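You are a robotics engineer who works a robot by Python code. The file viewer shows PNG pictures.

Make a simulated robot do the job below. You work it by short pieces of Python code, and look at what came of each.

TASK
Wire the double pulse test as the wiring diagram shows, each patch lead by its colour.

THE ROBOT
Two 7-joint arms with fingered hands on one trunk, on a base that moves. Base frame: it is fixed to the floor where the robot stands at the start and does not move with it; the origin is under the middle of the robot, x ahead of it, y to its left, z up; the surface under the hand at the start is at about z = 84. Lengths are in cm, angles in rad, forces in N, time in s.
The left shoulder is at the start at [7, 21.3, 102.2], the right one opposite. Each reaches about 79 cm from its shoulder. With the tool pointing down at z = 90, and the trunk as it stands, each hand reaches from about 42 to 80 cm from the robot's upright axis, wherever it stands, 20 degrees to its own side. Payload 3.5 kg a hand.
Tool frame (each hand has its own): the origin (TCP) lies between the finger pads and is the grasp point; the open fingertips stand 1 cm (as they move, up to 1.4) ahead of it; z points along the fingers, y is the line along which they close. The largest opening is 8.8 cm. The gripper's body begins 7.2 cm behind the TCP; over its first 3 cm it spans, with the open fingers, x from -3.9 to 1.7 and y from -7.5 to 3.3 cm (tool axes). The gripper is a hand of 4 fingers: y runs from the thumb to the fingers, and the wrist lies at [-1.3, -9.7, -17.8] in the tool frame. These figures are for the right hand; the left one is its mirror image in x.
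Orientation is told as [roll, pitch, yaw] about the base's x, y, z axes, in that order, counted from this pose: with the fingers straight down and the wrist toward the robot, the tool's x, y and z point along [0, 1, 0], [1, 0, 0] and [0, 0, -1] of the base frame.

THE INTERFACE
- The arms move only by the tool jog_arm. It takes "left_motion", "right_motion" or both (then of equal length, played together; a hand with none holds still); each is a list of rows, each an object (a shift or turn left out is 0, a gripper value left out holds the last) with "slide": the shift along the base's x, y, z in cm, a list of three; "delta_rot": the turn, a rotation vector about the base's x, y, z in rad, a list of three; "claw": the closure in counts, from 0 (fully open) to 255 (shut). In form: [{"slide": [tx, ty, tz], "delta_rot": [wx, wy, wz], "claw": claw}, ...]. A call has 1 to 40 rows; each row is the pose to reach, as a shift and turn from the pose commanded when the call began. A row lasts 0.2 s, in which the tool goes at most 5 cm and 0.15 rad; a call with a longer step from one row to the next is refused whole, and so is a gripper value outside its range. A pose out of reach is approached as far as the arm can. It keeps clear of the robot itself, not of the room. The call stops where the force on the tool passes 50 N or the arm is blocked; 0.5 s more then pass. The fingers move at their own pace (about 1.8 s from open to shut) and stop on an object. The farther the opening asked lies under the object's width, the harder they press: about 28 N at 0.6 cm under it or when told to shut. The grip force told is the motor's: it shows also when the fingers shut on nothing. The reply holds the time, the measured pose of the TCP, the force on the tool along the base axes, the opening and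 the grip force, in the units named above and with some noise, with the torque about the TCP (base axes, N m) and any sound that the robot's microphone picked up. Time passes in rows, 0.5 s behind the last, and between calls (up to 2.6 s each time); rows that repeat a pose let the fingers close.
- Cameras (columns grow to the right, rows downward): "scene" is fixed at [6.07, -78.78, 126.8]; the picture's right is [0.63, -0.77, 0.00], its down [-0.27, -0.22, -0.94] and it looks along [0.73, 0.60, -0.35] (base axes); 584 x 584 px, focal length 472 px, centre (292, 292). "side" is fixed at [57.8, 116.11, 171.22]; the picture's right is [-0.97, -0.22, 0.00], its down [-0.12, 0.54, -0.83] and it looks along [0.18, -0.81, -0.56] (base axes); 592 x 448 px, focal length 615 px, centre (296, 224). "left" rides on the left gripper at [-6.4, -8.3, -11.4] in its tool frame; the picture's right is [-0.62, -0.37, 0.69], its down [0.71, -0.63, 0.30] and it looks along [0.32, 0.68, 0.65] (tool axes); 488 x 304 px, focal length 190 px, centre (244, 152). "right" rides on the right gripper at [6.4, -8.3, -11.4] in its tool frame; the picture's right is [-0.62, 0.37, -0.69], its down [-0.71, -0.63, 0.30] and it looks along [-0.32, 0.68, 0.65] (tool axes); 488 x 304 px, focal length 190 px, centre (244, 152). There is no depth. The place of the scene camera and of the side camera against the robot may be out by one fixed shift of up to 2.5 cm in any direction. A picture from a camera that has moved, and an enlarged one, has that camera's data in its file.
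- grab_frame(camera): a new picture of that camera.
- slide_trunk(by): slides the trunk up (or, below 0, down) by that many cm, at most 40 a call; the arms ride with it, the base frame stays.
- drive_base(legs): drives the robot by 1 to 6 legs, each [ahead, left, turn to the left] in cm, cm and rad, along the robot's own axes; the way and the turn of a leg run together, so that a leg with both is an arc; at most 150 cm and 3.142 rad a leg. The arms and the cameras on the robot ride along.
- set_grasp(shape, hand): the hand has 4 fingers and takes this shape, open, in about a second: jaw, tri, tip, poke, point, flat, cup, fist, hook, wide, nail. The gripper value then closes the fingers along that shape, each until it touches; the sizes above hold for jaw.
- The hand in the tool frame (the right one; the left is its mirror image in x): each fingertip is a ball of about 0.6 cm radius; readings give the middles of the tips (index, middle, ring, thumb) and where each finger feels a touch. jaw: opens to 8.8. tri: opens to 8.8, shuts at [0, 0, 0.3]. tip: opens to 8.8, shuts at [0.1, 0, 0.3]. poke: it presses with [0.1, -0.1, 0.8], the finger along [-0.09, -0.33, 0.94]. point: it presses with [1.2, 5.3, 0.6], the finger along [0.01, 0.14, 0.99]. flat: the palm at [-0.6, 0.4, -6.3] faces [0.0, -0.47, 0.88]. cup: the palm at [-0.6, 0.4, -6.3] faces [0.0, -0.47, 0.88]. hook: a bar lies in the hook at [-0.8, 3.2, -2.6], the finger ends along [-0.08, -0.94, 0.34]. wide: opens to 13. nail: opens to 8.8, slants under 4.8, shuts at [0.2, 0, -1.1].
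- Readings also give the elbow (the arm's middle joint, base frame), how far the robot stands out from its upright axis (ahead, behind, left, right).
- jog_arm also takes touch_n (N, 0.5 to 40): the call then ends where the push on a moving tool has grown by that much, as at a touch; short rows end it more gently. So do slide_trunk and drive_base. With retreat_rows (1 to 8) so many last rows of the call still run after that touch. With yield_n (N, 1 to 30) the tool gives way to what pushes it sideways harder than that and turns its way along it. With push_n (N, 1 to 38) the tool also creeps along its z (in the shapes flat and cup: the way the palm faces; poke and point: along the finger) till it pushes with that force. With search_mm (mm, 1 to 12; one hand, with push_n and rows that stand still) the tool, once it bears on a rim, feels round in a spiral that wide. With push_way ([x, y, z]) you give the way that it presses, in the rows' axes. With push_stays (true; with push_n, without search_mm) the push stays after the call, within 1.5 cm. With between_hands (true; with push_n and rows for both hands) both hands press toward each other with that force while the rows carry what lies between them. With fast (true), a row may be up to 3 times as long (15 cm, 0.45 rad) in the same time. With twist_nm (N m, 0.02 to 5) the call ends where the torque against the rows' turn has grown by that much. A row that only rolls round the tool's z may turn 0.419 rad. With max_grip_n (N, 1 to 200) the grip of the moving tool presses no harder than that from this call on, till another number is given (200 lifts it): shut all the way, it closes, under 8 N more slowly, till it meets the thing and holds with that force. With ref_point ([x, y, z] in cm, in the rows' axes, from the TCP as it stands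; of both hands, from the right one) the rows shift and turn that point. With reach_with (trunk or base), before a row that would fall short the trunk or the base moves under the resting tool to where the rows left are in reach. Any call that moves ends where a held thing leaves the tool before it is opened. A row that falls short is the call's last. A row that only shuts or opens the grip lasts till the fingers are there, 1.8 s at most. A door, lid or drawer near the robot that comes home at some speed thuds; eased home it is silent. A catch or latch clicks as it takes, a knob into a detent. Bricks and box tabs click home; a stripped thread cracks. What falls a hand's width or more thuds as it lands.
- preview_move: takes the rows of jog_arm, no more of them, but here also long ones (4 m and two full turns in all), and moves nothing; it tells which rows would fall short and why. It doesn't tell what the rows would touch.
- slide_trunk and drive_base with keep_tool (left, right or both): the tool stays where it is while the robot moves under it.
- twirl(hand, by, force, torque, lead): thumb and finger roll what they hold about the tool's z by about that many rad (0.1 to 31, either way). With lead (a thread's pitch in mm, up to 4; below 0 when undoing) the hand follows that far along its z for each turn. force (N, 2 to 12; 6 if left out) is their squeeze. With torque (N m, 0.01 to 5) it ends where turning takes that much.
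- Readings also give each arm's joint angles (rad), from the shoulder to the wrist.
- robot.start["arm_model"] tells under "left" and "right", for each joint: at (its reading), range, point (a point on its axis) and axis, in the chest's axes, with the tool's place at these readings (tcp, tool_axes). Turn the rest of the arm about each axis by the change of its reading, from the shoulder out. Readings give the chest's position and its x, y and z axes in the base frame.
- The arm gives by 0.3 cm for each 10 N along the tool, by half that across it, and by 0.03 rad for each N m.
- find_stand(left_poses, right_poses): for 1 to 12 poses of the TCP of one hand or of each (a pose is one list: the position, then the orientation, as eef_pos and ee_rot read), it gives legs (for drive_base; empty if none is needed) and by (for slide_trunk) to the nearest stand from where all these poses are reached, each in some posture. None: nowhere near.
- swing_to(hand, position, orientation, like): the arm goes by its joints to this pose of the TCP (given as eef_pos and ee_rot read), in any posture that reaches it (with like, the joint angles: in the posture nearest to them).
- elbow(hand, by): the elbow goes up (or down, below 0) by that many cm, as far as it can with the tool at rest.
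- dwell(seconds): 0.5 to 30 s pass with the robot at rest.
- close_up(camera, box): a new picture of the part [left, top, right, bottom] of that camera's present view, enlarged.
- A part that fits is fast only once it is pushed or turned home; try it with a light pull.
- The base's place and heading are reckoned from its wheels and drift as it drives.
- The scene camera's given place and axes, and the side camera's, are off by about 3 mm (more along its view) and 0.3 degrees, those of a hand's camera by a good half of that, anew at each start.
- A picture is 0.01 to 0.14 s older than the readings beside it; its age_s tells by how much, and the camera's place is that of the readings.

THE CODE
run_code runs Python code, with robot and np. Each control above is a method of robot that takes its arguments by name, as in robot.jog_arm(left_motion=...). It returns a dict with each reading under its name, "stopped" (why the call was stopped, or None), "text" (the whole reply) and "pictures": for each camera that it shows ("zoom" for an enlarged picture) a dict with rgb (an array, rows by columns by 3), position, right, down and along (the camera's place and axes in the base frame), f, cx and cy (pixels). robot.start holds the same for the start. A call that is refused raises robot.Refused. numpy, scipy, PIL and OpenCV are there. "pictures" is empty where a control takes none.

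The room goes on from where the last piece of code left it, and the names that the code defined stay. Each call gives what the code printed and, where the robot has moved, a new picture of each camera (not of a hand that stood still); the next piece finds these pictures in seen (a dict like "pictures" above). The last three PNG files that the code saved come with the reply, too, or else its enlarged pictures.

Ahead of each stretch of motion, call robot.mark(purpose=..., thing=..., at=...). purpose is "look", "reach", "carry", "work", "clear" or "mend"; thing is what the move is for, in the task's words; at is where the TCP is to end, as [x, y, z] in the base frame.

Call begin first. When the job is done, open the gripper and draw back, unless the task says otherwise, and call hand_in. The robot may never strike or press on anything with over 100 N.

Request:
begin()

```text
The code runs in /workdir/runs/start0.
time_s: 0.0
left_eef_pos: [51.45, 25.67, 98.85]
left_ee_rot: [-0.001, 0.002, -0.002]
left_wrist_force: [-0.2, -0.5, -0.6]
left_wrist_torque: [-0.03, -0.01, -0.06]
left_gripper_width: 8.71
left_grip_force: 0.1
left_shape: jaw
left_fingertips: [[-0.48, 4.9, 0.24], [0.95, 5.04, 0.35], [2.37, 4.98, 0.03], [0.01, -5.02, 0.06]]
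left_joint angles: [2.944, 0.058, -0.159, 1.95, -0.087, -0.349, -0.119]
left_elbow: [15.54, 23.42, 130.47]
right_eef_pos: [51.7, -21.13, 100.17]
right_ee_rot: [0.0, 0.002, 0.0]
right_wrist_force: [0.0, 0.2, -0.3]
right_wrist_torque: [-0.01, -0.05, 0.04]
right_gripper_width: 8.75
right_grip_force: 0.1
right_shape: jaw
right_fingertips: [[0.54, 4.85, 0.25], [-0.86, 4.92, 0.33], [-2.31, 5.0, 0.01], [-0.04, -4.93, 0.07]]
right_joint angles: [2.965, 0.031, -0.012, 1.932, 0.012, -0.384, -0.037]
right_elbow: [15.24, -22.14, 130.9]
trunk travel left (down, up): [-58.5, 25.5]
robot x, y, heading: [0.13, -0.21, 0.001]
stands out: [58.1, 26.5, 30.8, 27.0]
chest position: [0.2, -0.03, 102.17]
chest axes: [[1.0, 0.0, -0.0025], [0.0, 1.0, -0.0001], [0.0025, 0.0001, 1.0]]
at 0 s; pictures: scene, right, left, side
```

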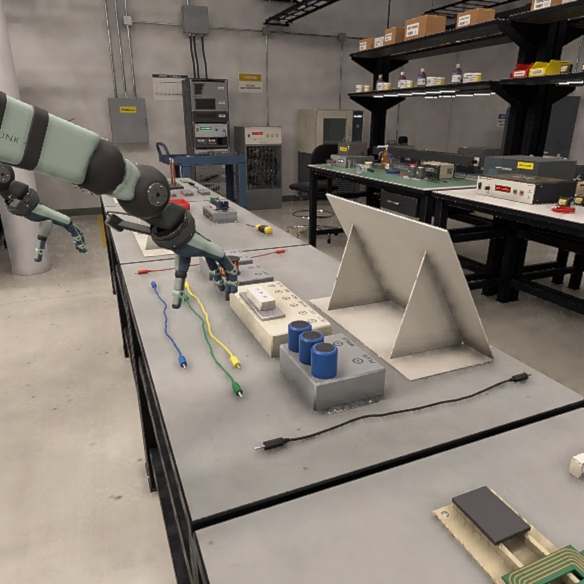

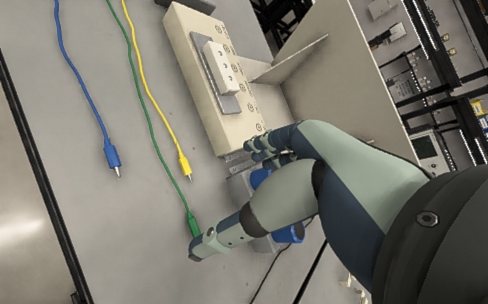

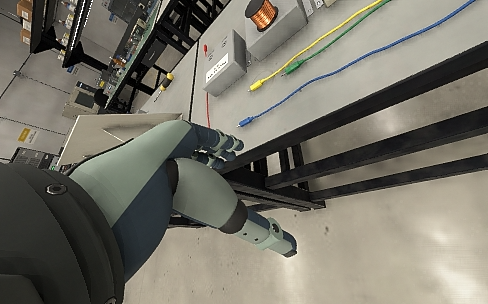

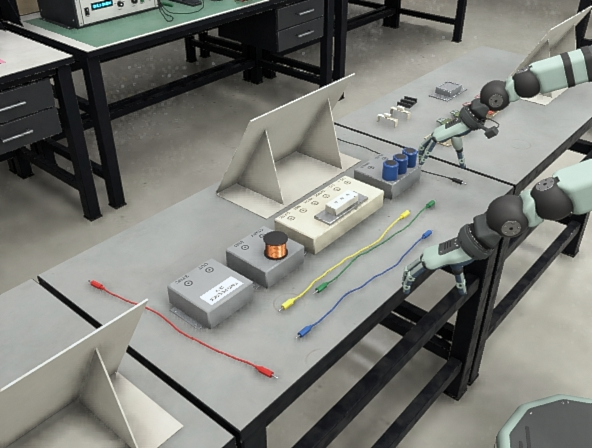

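```python
print(robot.start.keys())
print(robot.start['arm_model'])
from PIL import Image
r=robot.close_up(camera='side', box=[150,130,450,360])
print(r['text'])
r=robot.close_up(camera='scene', box=[200,180,540,460])
print({k:v for k,v in r['pictures']['zoom'].items() if k!='rgb'}, r['pictures']['zoom']['rgb'].shape)
```

```text
dict_keys(['stopped', 'text', 'time_s', 'left_eef_pos', 'left_ee_rot', 'left_wrist_force', 'left_wrist_torque', 'left_gripper_width', 'left_grip_force', 'left_shape', 'left_fingertips', 'left_joint angles', 'left_elbow', 'right_eef_pos', 'right_ee_rot', 'right_wrist_force', 'right_wrist_torque', 'right_gripper_width', 'right_grip_force', 'right_shape', 'right_fingertips', 'right_joint angles', 'right_elbow', 'trunk travel left (down, up)', 'robot x, y, heading', 'stands out', 'chest position', 'chest axes', 'pictures', 'arm_model'])
{'left': {'at': [2.94507, 0.0569, -0.15917, 1.94918, -0.08639, -0.34907, -0.11868], 'range': [[-1.15192, 2.96706], [-0.40143, 2.56563], [-2.56563, 2.56563], [0.03491, 2.51327], [-1.46608, 1.46608], [-2.00713, 2.00713], [-3.00197, 3.00197]], 'point': [[6.74, 14.53, 0.03], [6.74, 21.28, 0.04], [8.45, 21.78, 8.71], [15.22, 23.41, 28.37], [35.11, 26.52, 18.67], [41.18, 26.82, 14.74], [44.5, 26.82, 10.36]], 'axis': [[0.0, -1.0, -0.0001], [-0.9812, 0.0, 0.1928], [-0.1925, -0.0568, -0.9796], [-0.1663, 0.9858, -0.0244], [0.5361, 0.1112, 0.8368], [0.0943, -0.993, 0.0715], [-0.6049, -0.0001, 0.7963]], 'slides': [False, False, False, False, False, False, False], 'tcp': [50.93, 25.56, -3.0], 'tool_axes': [[0.0, 1.0, 0.0001], [1.0, 0.0, 0.0039], [0.0039, 0.0001, -1.0]]}, 'right': {'at': [2.96497, 0.03107, -0.01239, 1.9326, 0.01309, -0.38467, -0.03613], 'range': [[-1.15192, 2.96706], [-0.40143, 2.56563], [-2.56563, 2.56563], [0.03491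, 2.51327], [-1.46608, 1.46608], [-2.00713, 2.00713], [-3.00197, 3.00197]], 'point': [[6.74, -14.55, 0.03], [6.74, -21.3, 0.03], [8.28, -21.58, 8.75], [14.7, -22.26, 28.58], [35.23, -22.37, 19.74], [41.44, -22.47, 16.04], [44.77, -22.47, 11.66]], 'axis': [[0.0, -1.0, -0.0001], [0.9849, 0.0, -0.1733], [0.1732, -0.0313, 0.9844], [0.0176, 0.9994, 0.0286], [-0.5106, 0.0336, -0.8591], [-0.0288, -0.9993, -0.022], [0.6049, 0.0001, -0.7963]], 'slides': [False, False, False, False, False, False, False], 'tcp': [51.2, -21.2, -1.7], 'tool_axes': [[0.0, 1.0, 0.0001], [1.0, 0.0, 0.0039], [0.0039, 0.0001, -1.0]]}}
1.95 times; it has an f, cx and cy of its own
{'position': array([  6.07, -78.78, 126.8 ]), 'right': array([ 0.6343, -0.7731,  0.    ]), 'down': array([-0.2671, -0.2191, -0.9384]), 'along': array([ 0.7255,  0.5952, -0.3454]), 'f': 811.1, 'cx': 158.0, 'cy': 243.9, 'age_s': 0.115} (584, 584, 3)
at 0 s; pictures: 002_zoom.png, 003_zoom.png
```

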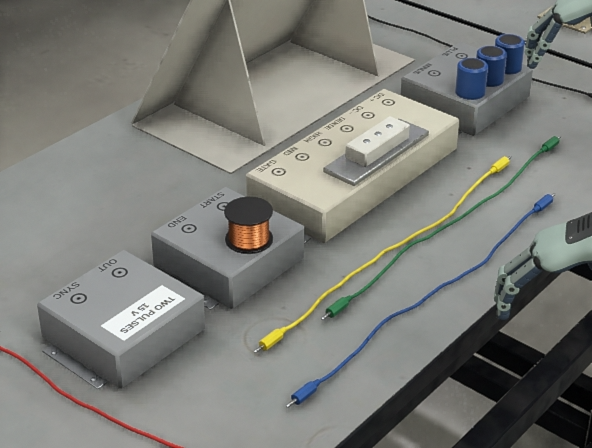

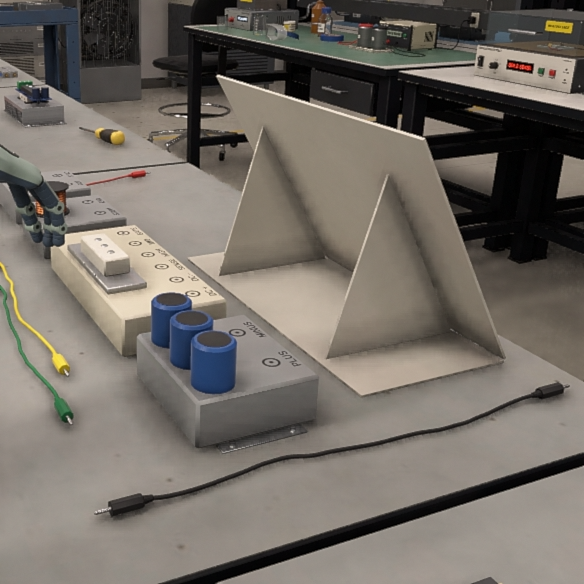

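```python
import numpy as np, cv2
from PIL import Image, ImageDraw
np.set_printoptions(precision=2, suppress=True, linewidth=150)
P0=robot.start['pictures']
def ray(p,u,v):
    d=np.array(p['along'])+np.array(p['right'])*(u-p['cx'])/p['f']+np.array(p['down'])*(v-p['cy'])/p['f']
    return np.array(p['position'],float), d/np.linalg.norm(d)
def onz(p,u,v,z):
    o,d=ray(p,u,v); return o+d*(z-o[2])/d[2]
def proj(p,X):
    q=np.array(X,float)-p['position']; a=q@p['along']
    return np.stack([p['cx']+p['f']*(q@p['right'])/a, p['cy']+p['f']*(q@p['down'])/a],-1)
def tri(*obs):
    A=np.zeros((3,3));b=np.zeros(3);rs=[]
    for p,u,v in obs:
        o,d=ray(p,u,v);M=np.eye(3)-np.outer(d,d);A+=M;b+=M@o;rs.append((o,M))
    X=np.linalg.solve(A,b)
    return X,[round(float(np.linalg.norm(M@(X-o))),2) for o,M in rs]
sc,sd=P0['scene'],P0['side']
print('stand top right',tri((sc,447,231),(sd,355,73)))
print('stand top left',tri((sc,327,194),(sd,250,121)))
print('stand base near right',tri((sc,410,379),(sd,361,159)))
print('stand base far left',onz(sd,216,192,84), onz(sd,266,217,84), onz(sc,309,300,84),onz(sc,494,361,84))
print('blue R',tri((sc,183,362),(sd,427,234)))
print('yellow R',tri((sc,236,362),(sd,405,214)))
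print('green R',tri((sc,238,390),(sd,431,204)))
print('blue L',tri((sc,154,285),(sd,303,331)))
print('red near',tri((sc,143,272),(sd,264,371)))
print('red far',tri((sc,280,251),(sd,97,285)))
for n,(u,v) in dict(a=(39,277),b=(240,430),c=(515,187),d=(335,124)).items(): print(n,onz(sd,u,v,84))
for n,(u,v) in dict(a=(192,520),b=(583,399),c=(120,264),d=(310,245)).items(): print(n,onz(sc,u,v,84))
def ortho(p,z,x0,x1,y0,y1,s=8):
    xs=np.arange(x1,x0,-1/s); ys=np.arange(y1,y0,-1/s)
    X,Y=np.meshgrid(xs,ys,indexing='ij')
    uv=proj(p,np.stack([X,Y,np.full_like(X,z)],-1)).astype(np.float32)
    return cv2.remap(p['rgb'],uv[...,0],uv[...,1],cv2.INTER_CUBIC)
Image.fromarray(ortho(sd,84,30,130,-70,70,6)).save('o1.png')
Image.fromarray(ortho(sc,84,30,130,-70,70,6)).save('o2.png')
```

```text
stand top right (array([ 78.88, -50.98, 109.94]), [0.0, 0.0])
stand top left (array([ 98.64, -13.53, 109.91]), [0.05, 0.05])
stand base near right (array([ 75.27, -48.9 ,  84.03]), [0.18, 0.18])
stand base far left [111.73 -21.11  84.  ] [ 95.   -12.02  84.  ] [ 94.18 -12.01  84.  ] [ 91.03 -58.16  84.  ]
blue R (array([ 53.89, -13.29,  84.02]), [0.14, 0.14])
yellow R (array([ 59.97, -21.13,  84.14]), [0.09, 0.09])
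green R (array([ 53.62, -28.07,  83.89]), [0.06, 0.06])
blue L (array([76.4 , 27.37, 84.22]), [0.27, 0.27])
red near (array([81.18, 39.49, 84.31]), [0.3, 0.3])
red far (array([124.02,  23.26,  84.33]), [0.03, 0.03])
a [138.41  23.2   84.  ]
b [82.02 52.68 84.  ]
c [ 31.19 -42.27  84.  ]
d [ 87.34 -72.19  84.  ]
a [ 30.84 -43.77  84.  ]
b [ 87.05 -73.48  84.  ]
c [81.45 52.65 84.  ]
d [137.91  21.01  84.  ]
at 0 s; pictures: o1.png, o2.png
```

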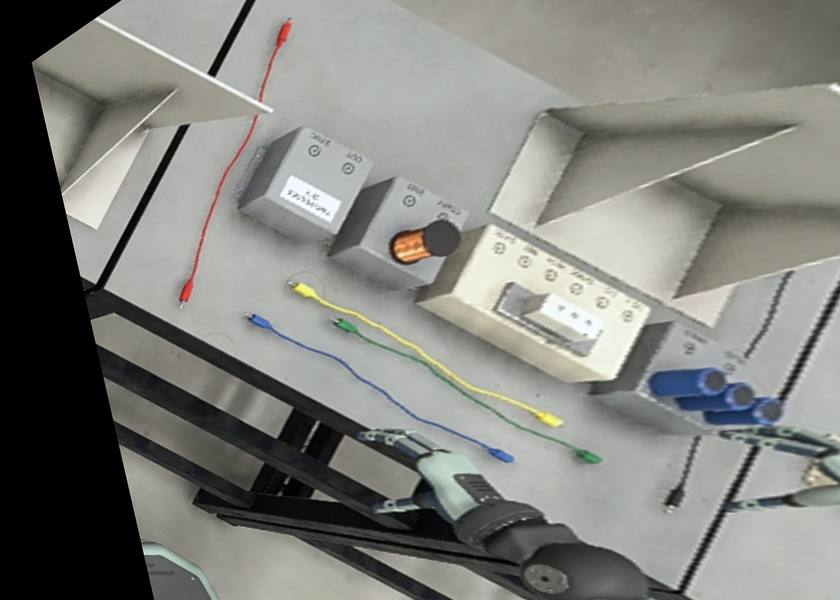

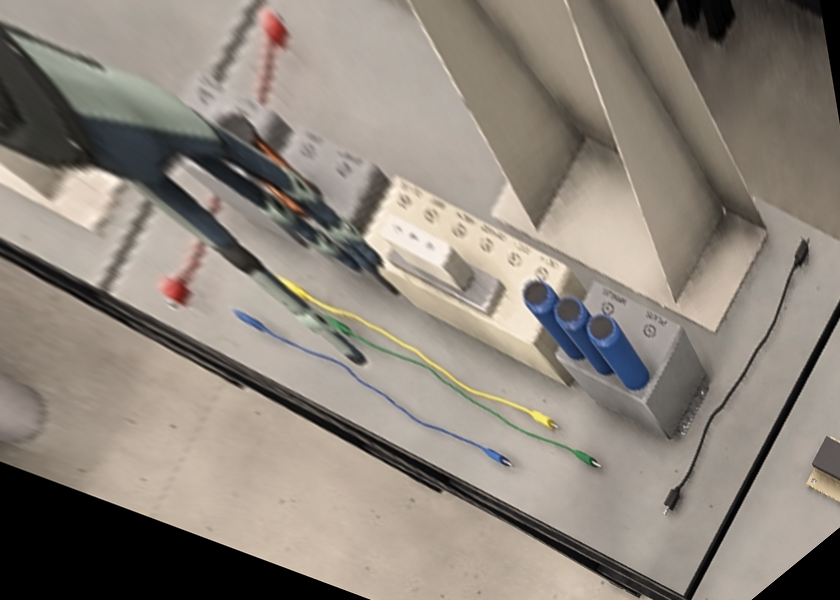

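```python
def cu(cam,box):
    return robot.close_up(camera=cam,box=[float(b) for b in box])['pictures']['zoom']
z1=cu('right',[85,130,215,211]); z2=cu('scene',[165,330,262,427]); z3=cu('side',[265,275,365,350])
```

```text
at 0 s; pictures: 004_zoom.png, 005_zoom.png, 006_zoom.png
```

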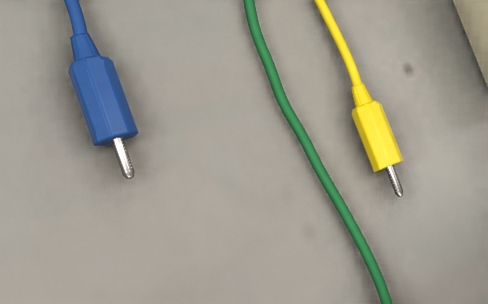

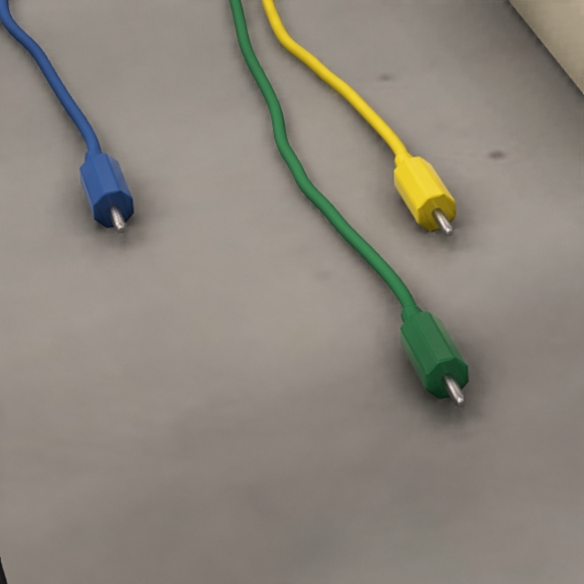

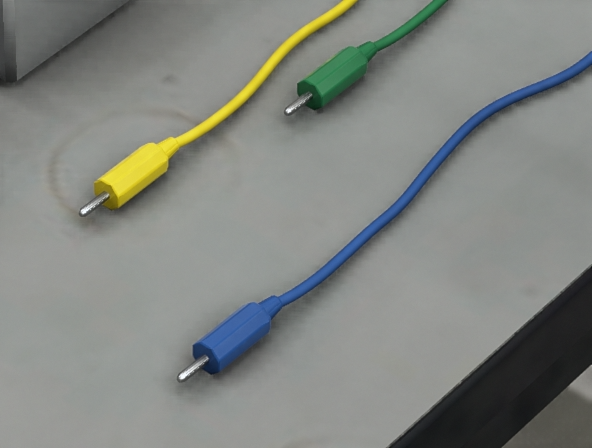

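```python
z4=cu('side',[270,170,370,245]); z5=cu('side',[170,225,290,315]); z6=cu('scene',[290,310,390,410])
```

```text
at 0 s; pictures: 007_zoom.png, 008_zoom.png, 009_zoom.png
```

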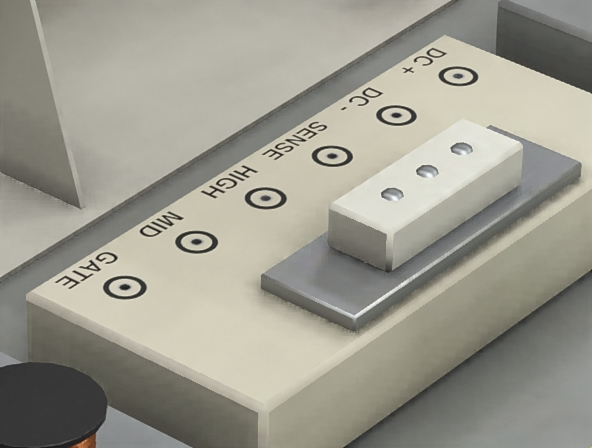

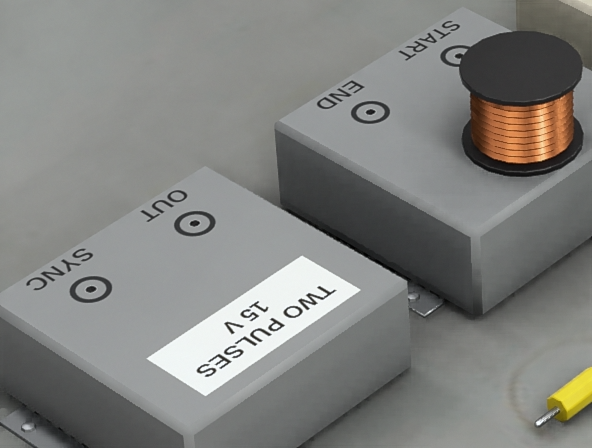

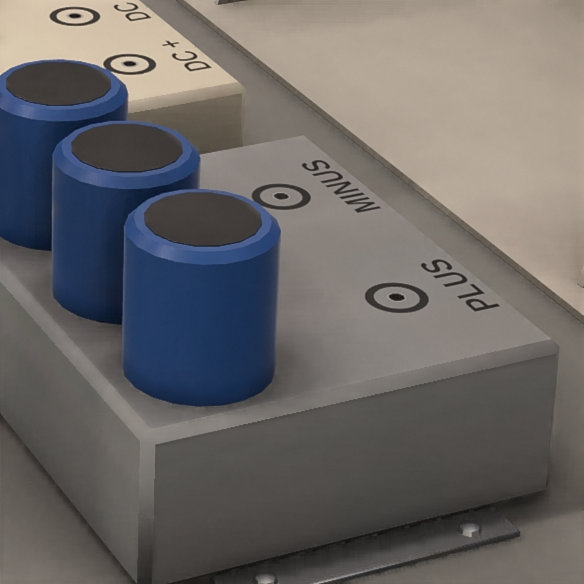

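```python
zs1=cu('scene',[250,270,340,360]); zs2=cu('scene',[205,235,295,325]); zs3=cu('side',[335,135,435,210])
zr1=cu('right',[190,10,330,97]); zr2=cu('right',[190,60,330,147]);zl1=cu('left',[190,10,310,85]); zl2=cu('left',[220,55,340,130])
def sv(p,n): Image.fromarray(p['rgb']).save(n)
def mont(ps,name,cols=2):
    ims=[p['rgb'] if isinstance(p,dict) else p for p in ps]
    h=max(i.shape[0] for i in ims);w=max(i.shape[1] for i in ims)
    rows=(len(ims)+cols-1)//cols
    M=np.zeros((h*rows,w*cols,3),np.uint8)
    for k,i in enumerate(ims): M[(k//cols)*h:(k//cols)*h+i.shape[0],(k%cols)*w:(k%cols)*w+i.shape[1]]=i
    Image.fromarray(M).save(name); print(name,'cell',w,h)
mont([zs1,zs2],'m1.png'); sv(zs3,'m2.png'); mont([zr1,zr2,zl1,zl2],'m3.png')
```

```text
m1.png cell 584 584
m3.png cell 488 304
at 0 s; pictures: m1.png, m2.png, m3.png
```

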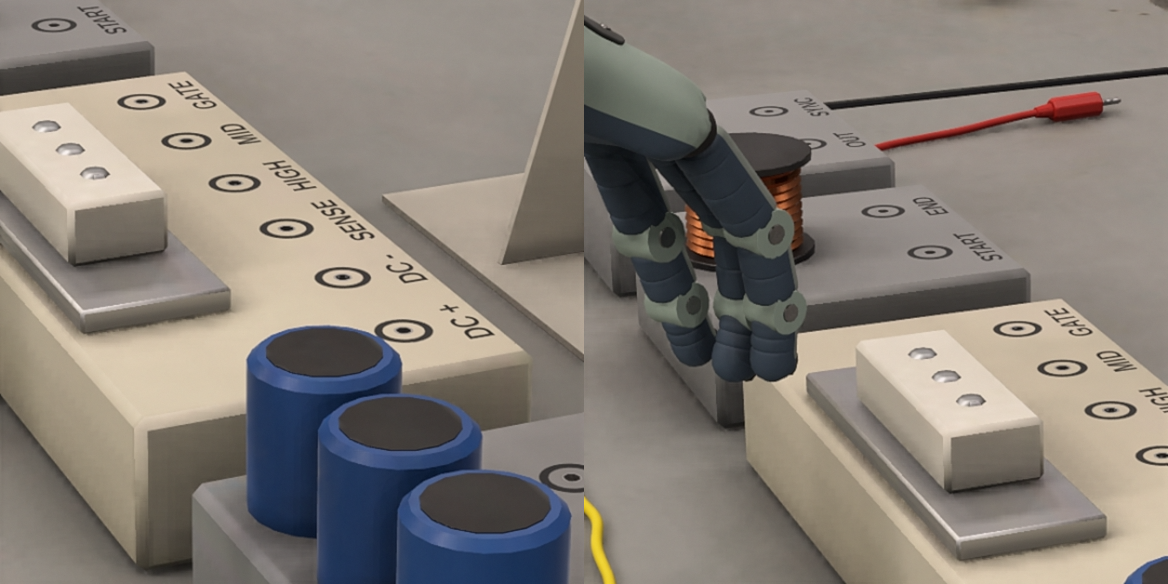

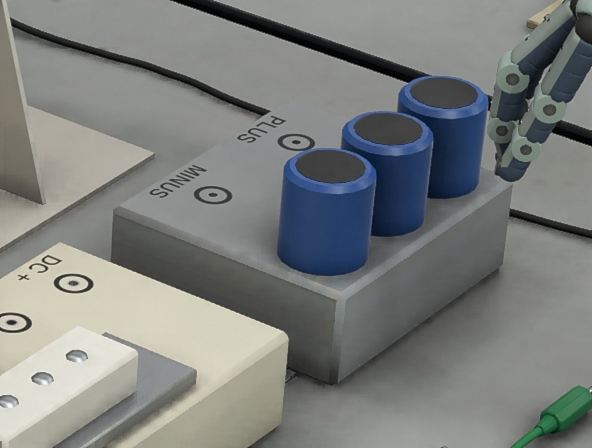

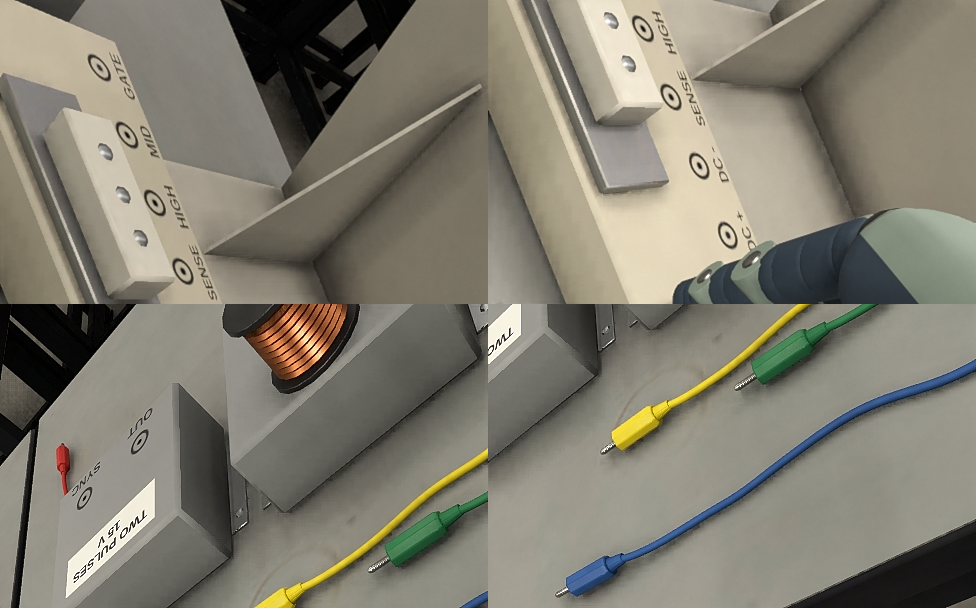

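```python
obs={
'GATE':[(z4,124.5,287),(zs1,141,101.5)],'MID':[(z4,196.5,241.5),(zs1,186.5,141)],'HIGH':[(z4,265.5,198),(zs1,234.5,183)],
'SENSE':[(z4,332,156),(zs1,286.5,228.5)],'DC-':[(z4,396,115.5),(zs1,342.5,277.5)],'DC+':[(z4,458,76),(zs1,403.5,330.5)],
'MINUS':[(zs3,212.5,195),(z6,281,196.5)],'PLUS':[(zs3,295,142.5),(z6,396.5,297)],
'START':[(z5,459,56),(zs2,929.5-584,252.5)],'END':[(z5,370,112),(zs2,883-584,211.5)],
'SYNC':[(z5,91,289),(zs2,768.5-584,111)],'OUT':[(z5,194,223.5),(zs2,808-584,144)]}
S0={}
for k,o in obs.items():
    S0[k],e=tri(*o); print(k,S0[k],e)
hobs={'GATE':(zr1,99.5,67),'MID':(zr1,127,134.5),'HIGH':(zr1,155,202.5),'SENSE':(zr1,183,270.5),'DC-':(zr2,699-488,165),'DC+':(zr2,727.5-488,234),'OUT':(zl1,139.5,441.5-304),'SYNC':(zl1,84.5,497.5-304)}
for k,(p,u,v) in hobs.items(): print(k, proj(p,S0[k]),(u,v), onz(p,u,v,S0[k][2])-S0[k], p['f'])
tips={'yL':[(z3,81,213)],'gL':[(z3,285,112)],'bL':[(z3,179,379)],'bR':[(z2,120,228)],'yR':[(z2,449,231)],'gR':[(z2,460,400)]}
ht={'yL':(zl2,601-488,453-304),'gL':(zl2,735-488,388-304),'bL':(zl2,555-488,596-304),'bR':(z1,130,178),'yR':(z1,400,196)}
for k in ht:
    X=onz(*tips[k][0],84.8); print(k,X,onz(*ht[k],84.8)-X, tri(tips[k][0],ht[k]))
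```

```text
GATE [86.9  -6.13 88.54] [0.06, 0.06]
MID [ 84.76 -10.24  88.52] [0.06, 0.06]
HIGH [ 82.62 -14.3   88.51] [0.05, 0.05]
SENSE [ 80.48 -18.38  88.49] [0.05, 0.05]
DC- [ 78.34 -22.46  88.48] [0.05, 0.05]
DC+ [ 76.2  -26.55  88.47] [0.05, 0.05]
MINUS [ 71.09 -36.31  88.43] [0.05, 0.05]
PLUS [ 67.85 -42.51  88.41] [0.04, 0.04]
START [91.55  2.73 88.55] [0.07, 0.07]
END [94.35  8.03 88.57] [0.07, 0.07]
SYNC [102.21  23.07  88.64] [0.06, 0.06]
OUT [99.49 17.73 88.59] [0.04, 0.04]
GATE [106.52  76.96] (99.5, 67) [0.01 0.68 0.  ] 661.8
MID [133.85 143.67] (127, 134.5) [-0.02  0.66  0.  ] 661.8
HIGH [161.02 210.1 ] (155, 202.5) [-0.04  0.58  0.  ] 661.8
SENSE [188.45 277.18] (183, 270.5) [-0.04  0.53  0.  ] 661.8
DC- [216.03 170.32] (211, 165) [-0.09  0.47  0.  ] 661.8
DC+ [244.06 238.31] (239.5, 234) [-0.1   0.43  0.  ] 661.8
OUT [147.87 135.63] (139.5, 137.5) [1.05 0.43 0.  ] 769.6
SYNC [ 92.48 192.35] (84.5, 193.5) [1.19 0.49 0.  ] 769.6
yL [82.75 22.95 84.8 ] [-0.49 -0.05  0.  ] (array([82.73, 22.89, 84.61]), [0.11, 0.11])
gL [76.85 16.01 84.8 ] [-0.57 -0.11  0.  ] (array([76.84, 15.79, 84.49]), [0.11, 0.11])
bL [77.56 30.18 84.8 ] [-0.45  0.01  0.  ] (array([77.48, 30.22, 84.68]), [0.14, 0.14])
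bR [ 51.68 -16.54  84.8 ] [0.07 1.55 0.  ] (array([ 52.33, -15.14,  83.87]), [0.32, 0.32])
yR [ 57.76 -24.24  84.8 ] [0.05 1.59 0.  ] (array([ 58.6 , -23.07,  83.83]), [0.25, 0.25])
at 0 s; pictures: none, as the robot has not moved
```

```python
from scipy.spatial.transform import Rotation as Rot
from scipy.optimize import least_squares
TH=-np.radians(27.65)
A=np.array([np.cos(TH),np.sin(TH),0]); L=np.array([-np.sin(TH),np.cos(TH),0]); Z=np.array([0,0,1.])
B=np.stack([A,L,Z],1)
def tob(X): return np.asarray(X)@B
def frb(x): return np.asarray(x,float)@B.T
for k in S0: print(k,tob(S0[k]))
for zz in (15,20,25,30,35):
    print(zz,[onz(sd,u,v,zz)[:2] for u,v in [(495,440),(500,425),(520,406),(545,398),(570,394),(590,395)]])
za=cu('side',[400,280,592,448]); zb=cu('scene',[0,80,260,340])
R0=np.array([[0,1,0],[1,0,0],[0,0,-1.]]).T
def rpy2R(r): return Rot.from_euler('xyz',r).as_matrix()@R0
def R2rpy(R): return Rot.from_matrix(R@R0.T).as_euler('xyz')
AM=robot.start['arm_model']
def fk(h,q,full=False):
    m=AM[h]; R=np.eye(3); t=np.zeros(3); pts=[]
    for i in range(7):
        p=np.array(m['point'][i]); ax=np.array(m['axis'][i]); ax=ax/np.linalg.norm(ax)
        pts.append(R@p+t)
        Ri=Rot.from_rotvec(ax*(q[i]-m['at'][i])).as_matrix()
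        t=t+R@(p-Ri@p); R=R@Ri
    X=R@np.array(m['tcp'])+t; Rt=R@np.array(m['tool_axes']).T
    return (X,Rt,np.array(pts)) if full else (X,Rt)
for h in ('left','right'):
    X,Rt=fk(h,robot.start[h+'_joint angles']); print(X+robot.start['chest position'],R2rpy(Rt))
```

```text
GATE [79.82 34.9  88.54]
MID [79.83 30.26 88.52]
HIGH [79.82 25.67 88.51]
SENSE [79.82 21.06 88.49]
DC- [79.82 16.46 88.48]
DC+ [79.82 11.84 88.47]
MINUS [79.82  0.83 88.43]
PLUS [79.83 -6.17 88.41]
START [79.83 44.9  88.55]
END [79.84 50.9  88.57]
SYNC [79.83 67.87 88.64]
OUT [79.9  61.87 88.59]
15 [array([ 25.76, -11.03]), array([ 24.05, -16.97]), array([ 17.56, -25.89]), array([  9.51, -31.  ]), array([  1.48, -34.5 ]), array([ -4.75, -35.5 ])]
20 [array([26.78, -6.96]), array([ 25.13, -12.71]), array([ 18.84, -21.35]), array([ 11.06, -26.29]), array([  3.28, -29.68]), array([ -2.74, -30.65])]
25 [array([27.81, -2.89]), array([26.21, -8.45]), array([ 20.13, -16.8 ]), array([ 12.6 , -21.58]), array([  5.08, -24.86]), array([ -0.74, -25.8 ])]
30 [array([28.84,  1.18]), array([27.29, -4.19]), array([ 21.42, -12.26]), array([ 14.15, -16.87]), array([  6.89, -20.04]), array([  1.26, -20.95])]
35 [array([29.86,  5.25]), array([28.37,  0.07]), array([22.71, -7.71]), array([ 15.7 , -12.17]), array([  8.69, -15.22]), array([  3.26, -16.09])]
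[51.1  25.51 99.09] [-0. -0. -0.]
[ 51.43 -21.19 100.5 ] [ 0.   -0.01  0.  ]
at 0 s; pictures: 017_zoom.png, 018_zoom.png
```

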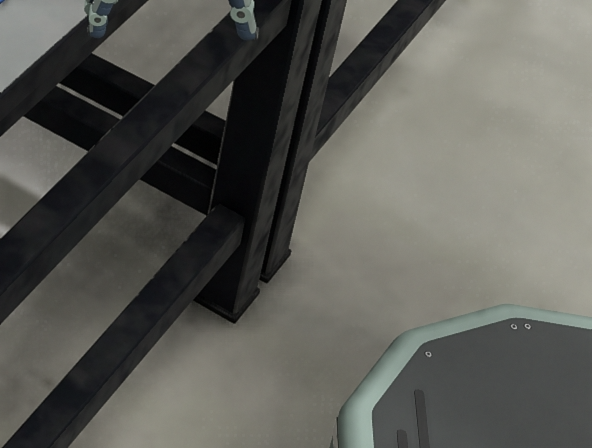

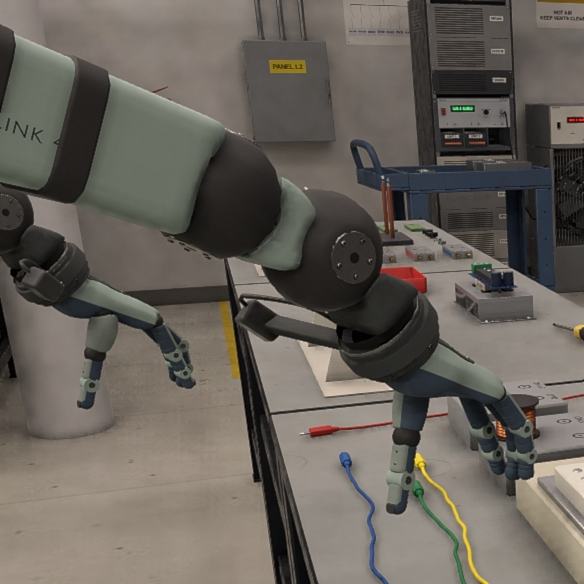

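```python
st=robot.start
def pose(r,h): return np.array(r[h+'_eef_pos'],float), rpy2R(r[h+'_ee_rot'])
def overlay(p,pts,col=(255,0,0),rad=3,img=None):
    im=Image.fromarray(p['rgb'] if img is None else img).convert('RGB'); d=ImageDraw.Draw(im)
    for X in pts:
        u,v=proj(p,X); d.ellipse([u-rad,v-rad,u+rad,v+rad],outline=col)
    return np.array(im)
def hp(r,h):
    X,R=pose(r,h); s=1 if h=='right' else -1
    pts=list(r[h+'_fingertips'])+[[0,0,0],[6.4*s,-8.3,-11.4],[-1.3*s,-9.7,-17.8]]
    return [X+R@np.array(q) for q in pts]
za=cu('scene',[90,160,260,330]); zb=cu('side',[400,60,560,180]); zc=cu('side',[390,180,560,310]); zd=cu('scene',[0,150,120,270])
mont([overlay(za,hp(st,'right')),overlay(zd,hp(st,'left'))],'m1.png'); mont([overlay(zb,hp(st,'right')),overlay(zc,hp(st,'left'))],'m2.png')
print(st['pictures']['right']['position'])
```

```text
m1.png cell 584 584
m2.png cell 592 448
[ 43.45 -14.68 111.56]
at 0 s; pictures: m1.png, m2.png
```

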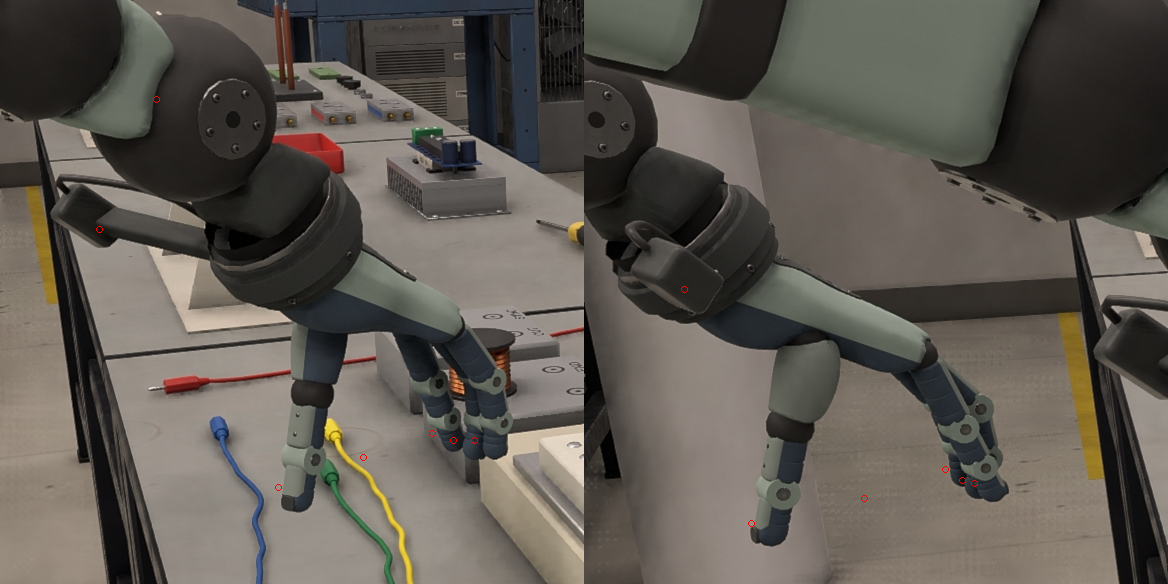

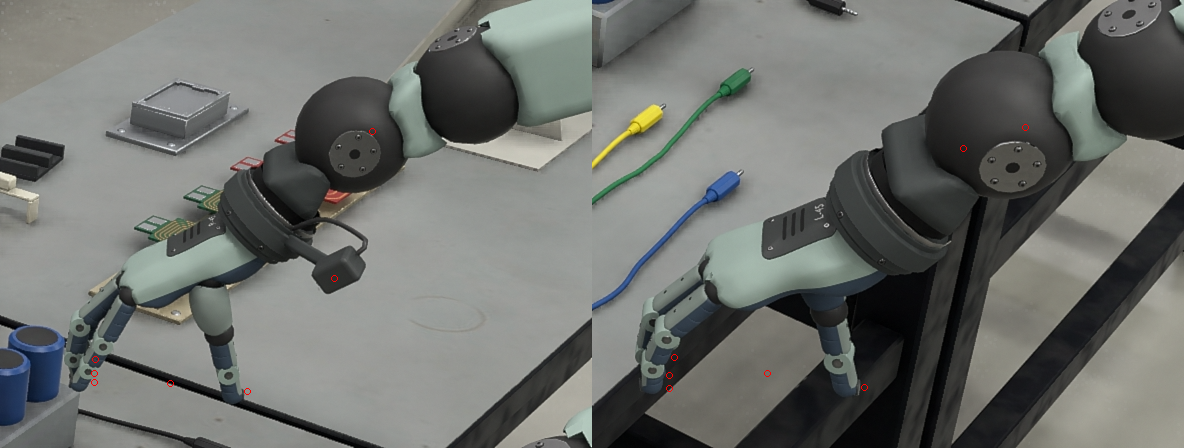

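```python
# observations: (cam name, picture, point name, u, v, sigma px)
OB=[]
def camname(p):
    if np.linalg.norm(np.array(p['position'])-sc['position'])<0.05: return 'scene'
    if np.linalg.norm(np.array(p['position'])-sd['position'])<0.05: return 'side'
    return None
for k,o in obs.items():
    for p,u,v in o: OB.append((camname(p),p,k,u,v,1.0))
for k,(p,u,v) in hobs.items(): OB.append(('right' if p is zr1 or p is zr2 else 'left',p,k,u,v,1.0))
for k in ht:
    p,u,v=tips[k][0]; OB.append((camname(p),p,'t'+k,u,v,2.0)); p,u,v=ht[k]; OB.append(('right' if p is z1 else 'left',p,'t'+k,u,v,2.0))
KN=[('scene',za,hp(st,'right')[3],295,501,4),('scene',zd,hp(st,'left')[3],186,533,5),('side',zb,hp(st,'right')[3],232,395,4),('side',zc,hp(st,'left')[3],845-592,385,4),
    ('scene',za,hp(st,'right')[2],494,449,4),('side',zc,hp(st,'left')[2],652-592,382,5)]
CAL={c:np.zeros(6) for c in ('scene','side','left','right')}
def corr(p,c,cal=None):
    x=(CAL if cal is None else cal)[c]
    M=np.stack([p['right'],p['down'],p['along']],1)
    U,_,Vt=np.linalg.svd(M); M=U@Vt
    pos=np.array(p['position'],float)+(x[:3] if c in('scene','side') else M@x[:3])
    M2=M@Rot.from_rotvec(x[3:]).as_matrix()
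    q=dict(p); q.update(position=pos,right=M2[:,0],down=M2[:,1],along=M2[:,2]); return q
PT={}
def BA(verbose=True):
    names=sorted({o[2] for o in OB}); cams=list(CAL)
    X0=[tri(*[(corr(o[1],o[0]),o[3],o[4]) for o in OB if o[2]==n])[0] for n in names]
    x0=np.concatenate([np.zeros(3)]+[CAL[c] for c in cams]+X0)
    def res(x):
        sh=x[:3]; cal={c:x[3+6*i:9+6*i] for i,c in enumerate(cams)}; P={n:x[27+3*i:30+3*i] for i,n in enumerate(names)}
        r=[sh/1.5]; cache={}
        def cc(p,c):
            if id(p) not in cache: cache[id(p)]=corr(p,c,cal)
            return cache[id(p)]
        for c in cams:
            if c in('scene','side'): r+=[(cal[c][:3]-sh)/0.25,cal[c][3:]/0.004]
            else: r+=[cal[c][:3]/0.13,cal[c][3:]/0.0025]
        for c,p,n,u,v,s in OB: r.append((proj(cc(p,c),P[n])-[u,v])/s)
        for c,p,X,u,v,s in KN: r.append((proj(cc(p,c),X)-[u,v])/s)
        zs=np.array([P[n][2] for n in names if n in S0]); r.append((zs-zs.mean())/0.02)
        zt=np.array([P[n][2] for n in names if n[0]=='t'])
        if len(zt): r.append((zt-zt.mean())/0.05)
        return np.concatenate(r)
    s=least_squares(res,x0); x=s.x
    for i,c in enumerate(cams): CAL[c]=x[3+6*i:9+6*i]
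    for i,n in enumerate(names): PT[n]=x[27+3*i:30+3*i]
    if verbose:
        print('cost',s.cost,len(s.fun),'shift',x[:3])
        for c in cams: print(c,CAL[c][:3],np.degrees(CAL[c][3:]))
        for n in names: print(n,PT[n],tob(PT[n]))
BA()
```

```text
cost 4.631530941797834 140 shift [-0.63  0.91  0.57]
scene [-0.56  0.93  0.53] [-0.05  0.13 -0.03]
side [-0.73  0.91  0.62] [ 0.03  0.04 -0.01]
left [0.04 0.06 0.03] [-0.1   0.07  0.01]
right [ 0.08  0.01 -0.05] [0.01 0.05 0.01]
DC+ [ 75.45 -25.99  89.04] [78.9  11.99 89.04]
DC- [ 77.6  -21.92  89.03] [78.91 16.6  89.03]
END [93.69  8.52 89.03] [79.03 51.02 89.03]
GATE [86.2  -5.64 89.04] [78.97 35.01 89.04]
HIGH [ 81.89 -13.79  89.03] [78.94 25.78 89.03]
MID [84.04 -9.73 89.03] [78.96 30.38 89.03]
MINUS [ 70.31 -35.73  89.03] [78.86  0.98 89.03]
OUT [98.87 18.23 89.03] [79.12 62.03 89.03]
PLUS [ 67.06 -41.91  89.03] [78.85 -6.01 89.03]
SENSE [ 79.75 -17.86  89.03] [78.93 21.19 89.03]
START [90.87  3.22 89.03] [79.   45.02 89.03]
SYNC [101.62  23.54  89.04] [79.09 68.01 89.04]
tbL [76.94 30.25 84.7 ] [54.12 62.5  84.7 ]
tbR [ 51.8  -15.03  84.71] [52.86 10.72 84.71]
tgL [76.2  15.96 84.7 ] [60.09 49.5  84.7 ]
tyL [82.17 22.97 84.7 ] [62.13 58.48 84.7 ]
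tyR [ 57.96 -22.78  84.7 ] [61.91  6.72 84.7 ]
at 0 s; pictures: none, as the robot has not moved
```

```python
scc,sdc=corr(sc,'scene'),corr(sd,'side')
ST={'TR':tri((scc,447,231),(sdc,355,73))[0],'TL':tri((scc,327,194),(sdc,250,121))[0],'BR':onz(scc,494,361,84.2),'BL':onz(sdc,216,192,84.2),'NR':onz(scc,410,379,84.2),'NL':onz(sdc,266,217,84.2)}
for k in ST: print(k,tob(ST[k]))
print('edge',tob(onz(sdc,240,430,84)),tob(onz(sdc,515,187,84)),tob(onz(scc,192,520,84)),tob(onz(scc,120,264,84)))
def Rz(t): return Rot.from_rotvec([0,0,t]).as_matrix()
def rv(ax,t): ax=np.array(ax,float); return Rot.from_rotvec(ax/np.linalg.norm(ax)*t).as_matrix()
def camtool(h):
    s=1 if h=='right' else -1
    if h=='right': M=np.array([[-0.62,0.37,-0.69],[-0.71,-0.63,0.30],[-0.32,0.68,0.65]]).T
    else: M=np.array([[-0.62,-0.37,0.69],[0.71,-0.63,0.30],[0.32,0.68,0.65]]).T
    X,R=pose(st,h); p=st['pictures'][h]
    return R.T@(p['position']-X), R.T@np.stack([p['right'],p['down'],p['along']],1)
CT={h:camtool(h) for h in('left','right')}
def vcam(h,X,R):
    c,M=CT[h]; M=R@M
    return dict(position=X+R@c,right=M[:,0],down=M[:,1],along=M[:,2],f=190,cx=244,cy=152)
RNG={h:np.array(AM[h]['range']) for h in AM}
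nb=np.array([26,0,14.])/np.hypot(26,14); nbw=frb(nb)
corners=[ST[k] for k in('TR','TL','BR','BL')]; cen=np.mean(corners,0)
def look_opt(ab,lb,hd,zt,h='right',seed=0):
    C=frb([ab,lb,102.2+zt]); Rb=Rz(hd)
    rng=np.random.default_rng(seed); best=None
    def ev(q):
        X,R,pts=fk(h,q,True); X=C+Rb@X; R=Rb@R; pts=C+pts@Rb.T
        v=vcam(h,X,R); return X,R,pts,v
    def res(q):
        X,R,pts,v=ev(q); d=v['position']-cen; dist=np.linalg.norm(d); g=(d@nbw)/dist
        uv=proj(v,np.array(corners)); al=(np.array(corners)-v['position'])@v['along']
        r=[(0.8-g)*10, dist/60]
        r+=list(np.maximum(0,np.abs(uv[:,0]-244)-215)/10)+list(np.maximum(0,np.abs(uv[:,1]-152)-130)/10)+list(np.maximum(0,10-al))
        tips=[X+R@np.array(t) for t in([0,5.5,1],[0,-5.5,1],[-3,5.5,1])]
        r+=[max(0,117-t[2]) for t in tips]+[max(0,122-p[2]) for p in pts[3:]]
        r+=list((q-np.array([1.6,0.2,0,0.5,0,0.5,0]))*0.1)
        return np.array(r)
    lo,hi=RNG[h][:,0]+0.1,RNG[h][:,1]-0.1; lo[3]=0.35
    for k in range(8):
        q0=np.clip(np.array([1.8,0.2,0,0.6,0,0.5,0])+rng.normal(0,0.6,7),lo+.01,hi-.01)
        s=least_squares(res,q0,bounds=(lo,hi),max_nfev=100)
        if best is None or s.cost<best.cost: best=s
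    X,R,pts,v=ev(best.x); d=v['position']-cen
    print((ab,lb,round(hd,2),zt),'cam',tob(v['position']),'graze',np.degrees(np.arcsin(d@nbw/np.linalg.norm(d))).round(1),'dist',np.linalg.norm(d).round(1),'q',best.x,'tcp',tob(X),R2rpy(R),best.cost.round(1))
    return best.x,X,R,v
for args in [(16,30,TH,24),(16,30,TH,10),(16,30,0,24),(16,30,0,10),(16,30,0.3,20)]: look_opt(*args)
```

```text
TR [ 92.52  -8.36 110.54]
TL [ 92.78  33.92 110.41]
BR [107.31  -8.49  84.2 ]
BL [108.26  32.97  84.2 ]
NR [88.68 -7.71 84.2 ]
NL [89.12 33.27 84.2 ]
edge [47.49 84.78 84.  ] [ 46.52 -23.86  84.  ] [ 46.89 -23.49  84.  ] [47.16 86.07 84.  ]
(16, 30, np.float64(-0.48), 24) cam [ 90.27   9.85 140.99] graze 15.4 dist 44.9 q [ 1.95  0.03  0.27  0.35  0.02 -0.76  1.88] tcp [ 96.49  15.89 128.17] [ 1.21  0.86 -1.53] 14.6
(16, 30, np.float64(-0.48), 10) cam [ 87.18   9.84 137.04] graze 10.1 dist 41.9 q [ 2.11  0.05  0.29  0.35  0.   -0.86  1.78] tcp [ 94.08  15.7  124.5 ] [ 1.28  0.75 -1.4 ] 19.8
(16, 30, 0, 24) cam [ 99.59  13.9  137.46] graze 27.4 dist 40.2 q [ 2.    0.52  0.04  0.35  0.   -1.07  1.75] tcp [101.22  19.07 122.97] [ 0.76  0.87 -1.75] 6.0
(16, 30, 0, 10) cam [ 95.47  14.02 137.2 ] graze 21.5 dist 40.2 q [ 2.25  0.47 -0.07  0.35  0.   -1.17  1.74] tcp [ 98.8   19.04 122.95] [ 0.92  0.81 -1.6 ] 9.7
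(16, 30, 0.3, 20) cam [102.19  16.97 137.57] graze 30.9 dist 40.5 q [ 2.24  0.77 -0.29  0.35  0.   -1.21  1.75] tcp [103.07  21.29 122.74] [ 0.65  0.83 -1.85] 4.4
at 0 s; pictures: none, as the robot has not moved
```

```python
def cuat(cam,X,w=None):
    p={'scene':scc,'side':sdc}.get(cam) or corr(robot.grab_frame(camera=cam)['pictures'][cam],cam)
    u,v=proj(p,X); H,W=p['rgb'].shape[:2]; w=w or W/6; h=w*H/W
    u=np.clip(u,w/2,W-w/2); v=np.clip(v,h/2,H-h/2)
    return corr(cu(cam,[u-w/2,v-h/2,u+w/2,v+h/2]),cam)
def bortho(p,c,z,half=5,s=30):
    aa=c[0]+np.arange(half,-half,-1/s); ll=c[1]+np.arange(half,-half,-1/s)
    X,Y=np.meshgrid(aa,ll,indexing='ij')
    uv=proj(p,frb(np.stack([X,Y,np.full_like(X,z)],-1))).astype(np.float32)
    return cv2.remap(p['rgb'],uv[...,0],uv[...,1],cv2.INTER_CUBIC)
rough={'bL':onz(sdc,303,331,84.8),'bR':onz(sdc,427,234,84.8),'gL':onz(sdc,321,287,84.8),'gR':onz(sdc,431,204,84.8),'yL':onz(sdc,287,303,84.8),'yR':onz(sdc,405,214,84.8),
 'rN':onz(sdc,264,371,84.8),'rF':onz(sdc,97,285,84.8),'kN':onz(scc,273,443,84.8),'kF':onz(scc,520,377,84.8)}
for k in rough: print(k,tob(rough[k]))
PZ={k:(cuat('side',rough[k]),cuat('scene',rough[k])) for k in rough}
mont([bortho(PZ[k][0],tob(rough[k]),84.8,4,30) for k in rough]+[bortho(PZ[k][1],tob(rough[k]),84.8,4,30) for k in rough],'m1.png',5)
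```

```text
bL [54.26 59.92 84.8 ]
bR [52.9  13.64 84.8 ]
gL [60.12 46.75 84.8 ]
gR [59.31  0.65 84.8 ]
yL [62.32 55.61 84.8 ]
yR [61.95  9.37 84.8 ]
rN [52.96 72.86 84.8 ]
rF [98.22 78.4  84.8 ]
kN [ 59.98 -15.31  84.8 ]
kF [106.17 -15.49  84.8 ]
m1.png cell 240 240
at 0 s; pictures: m1.png
```

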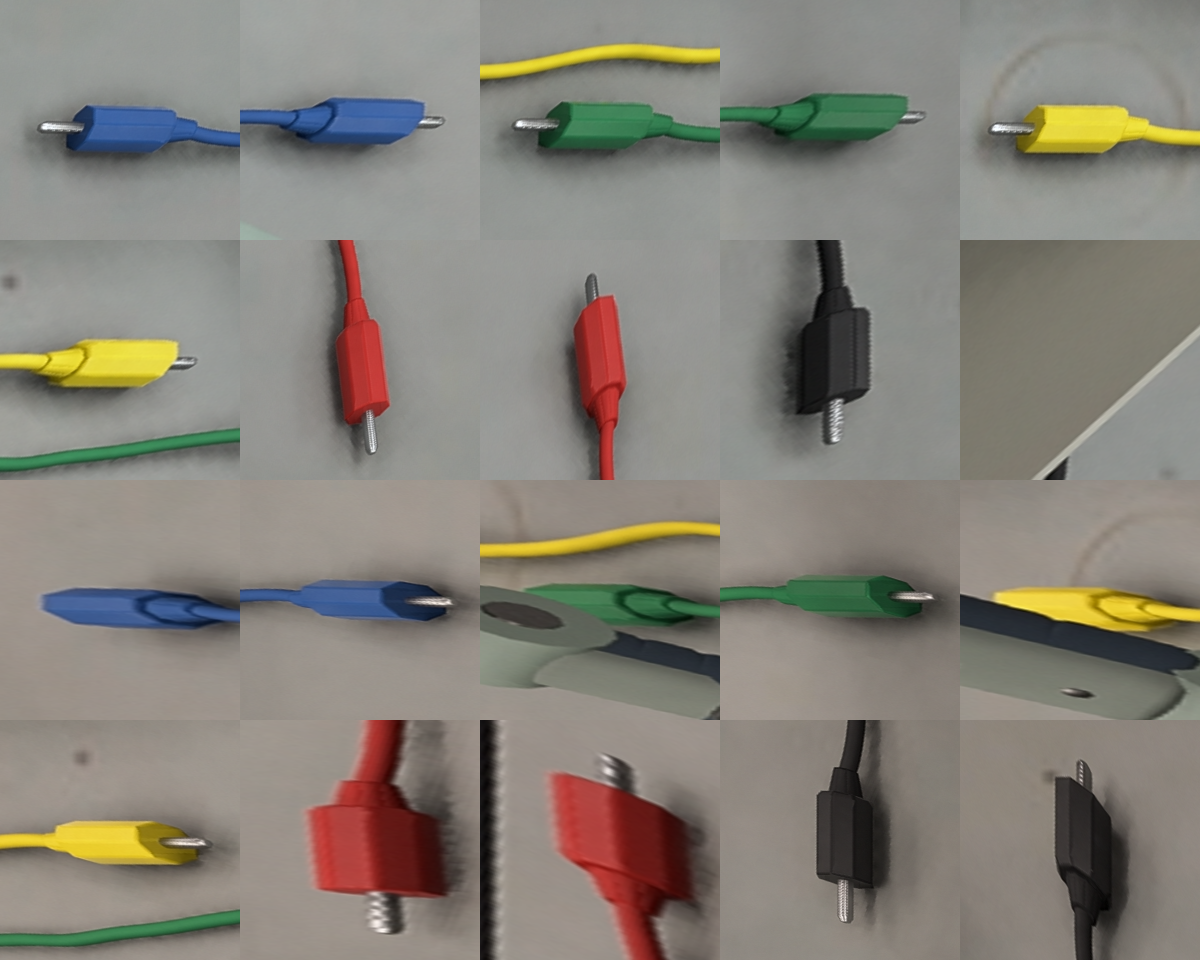

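```python
ql,Xl,Rl,vl=look_opt(15,30,0,22)
q0=np.array(st['right_joint angles']); C=frb([15,30,124.2])
for t in np.linspace(0,1,9):
    X,R,pts=fk('right',q0+(ql-q0)*t,True)
    print(round(t,2),tob(C+X),min((C+X+R@np.array(k))[2] for k in([0,5.5,1],[0,-5.5,1],[-3,5.5,1])).round(1))
goal=frb([15,30,0]); b=st['robot x, y, heading']
robot.mark(purpose='look',thing='wiring diagram',at=[float(v) for v in Xl])
r=robot.drive_base(legs=[[float(goal[0]-b[0]),float(goal[1]-b[1]),0.0]])
print(r['text'])
```

```text
(15, 30, 0, 22) cam [ 98.24  14.05 137.44] graze 25.5 dist 40.2 q [ 2.03  0.51  0.03  0.35  0.   -1.06  1.74] tcp [100.41  19.14 122.99] [ 0.81  0.86 -1.7 ] 7.1
0.0 [ 70.2   35.03 122.53] 121.5
0.12 [ 74.19  36.92 123.82] 122.2
0.25 [ 78.45  37.78 124.85] 122.4
0.38 [ 82.89  37.49 125.52] 122.2
0.5 [ 87.34  36.   125.75] 121.6
0.62 [ 91.57  33.3  125.53] 120.6
0.75 [ 95.33  29.47 124.91] 119.5
0.88 [ 98.35  24.68 124.  ] 118.2
1.0 [100.41  19.14 122.99] 117.0
time_s: 2.9
left_eef_pos: [78.68, 45.43, 98.96]
left_ee_rot: [-0.001, 0.002, 0.0]
left_wrist_force: [0.4, -1.0, -0.1]
left_wrist_torque: [-0.03, 0.03, -0.02]
left_gripper_width: 8.71
left_grip_force: 0.1
left_shape: jaw
left_fingertips: [[-0.48, 4.9, 0.24], [0.95, 5.04, 0.35], [2.37, 4.98, 0.03], [0.01, -5.02, 0.06]]
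left_joint angles: [2.944, 0.058, -0.159, 1.95, -0.087, -0.351, -0.119]
left_elbow: [43.03, 43.24, 130.42]
right_eef_pos: [79.02, -1.42, 100.28]
right_ee_rot: [0.0, 0.002, 0.002]
right_wrist_force: [-0.5, -0.2, 0.0]
right_wrist_torque: [0.03, -0.05, 0.0]
right_gripper_width: 8.75
right_grip_force: 0.1
right_shape: jaw
right_fingertips: [[0.54, 4.85, 0.25], [-0.86, 4.92, 0.33], [-2.31, 5.0, 0.01], [-0.04, -4.93, 0.07]]
right_joint angles: [2.965, 0.031, -0.012, 1.932, 0.014, -0.386, -0.035]
right_elbow: [42.5, -2.31, 130.64]
trunk travel left (down, up): [-58.5, 25.5]
robot x, y, heading: [27.15, 19.61, 0.006]
stands out: [58.0, 26.5, 30.8, 27.0]
chest position: [27.47, 19.87, 102.19]
chest axes: [[1.0, 0.0015, -0.0021], [-0.0015, 1.0, 0.0], [0.0021, 0.0, 1.0]]
at 3 s; pictures: scene, right, left, side
```

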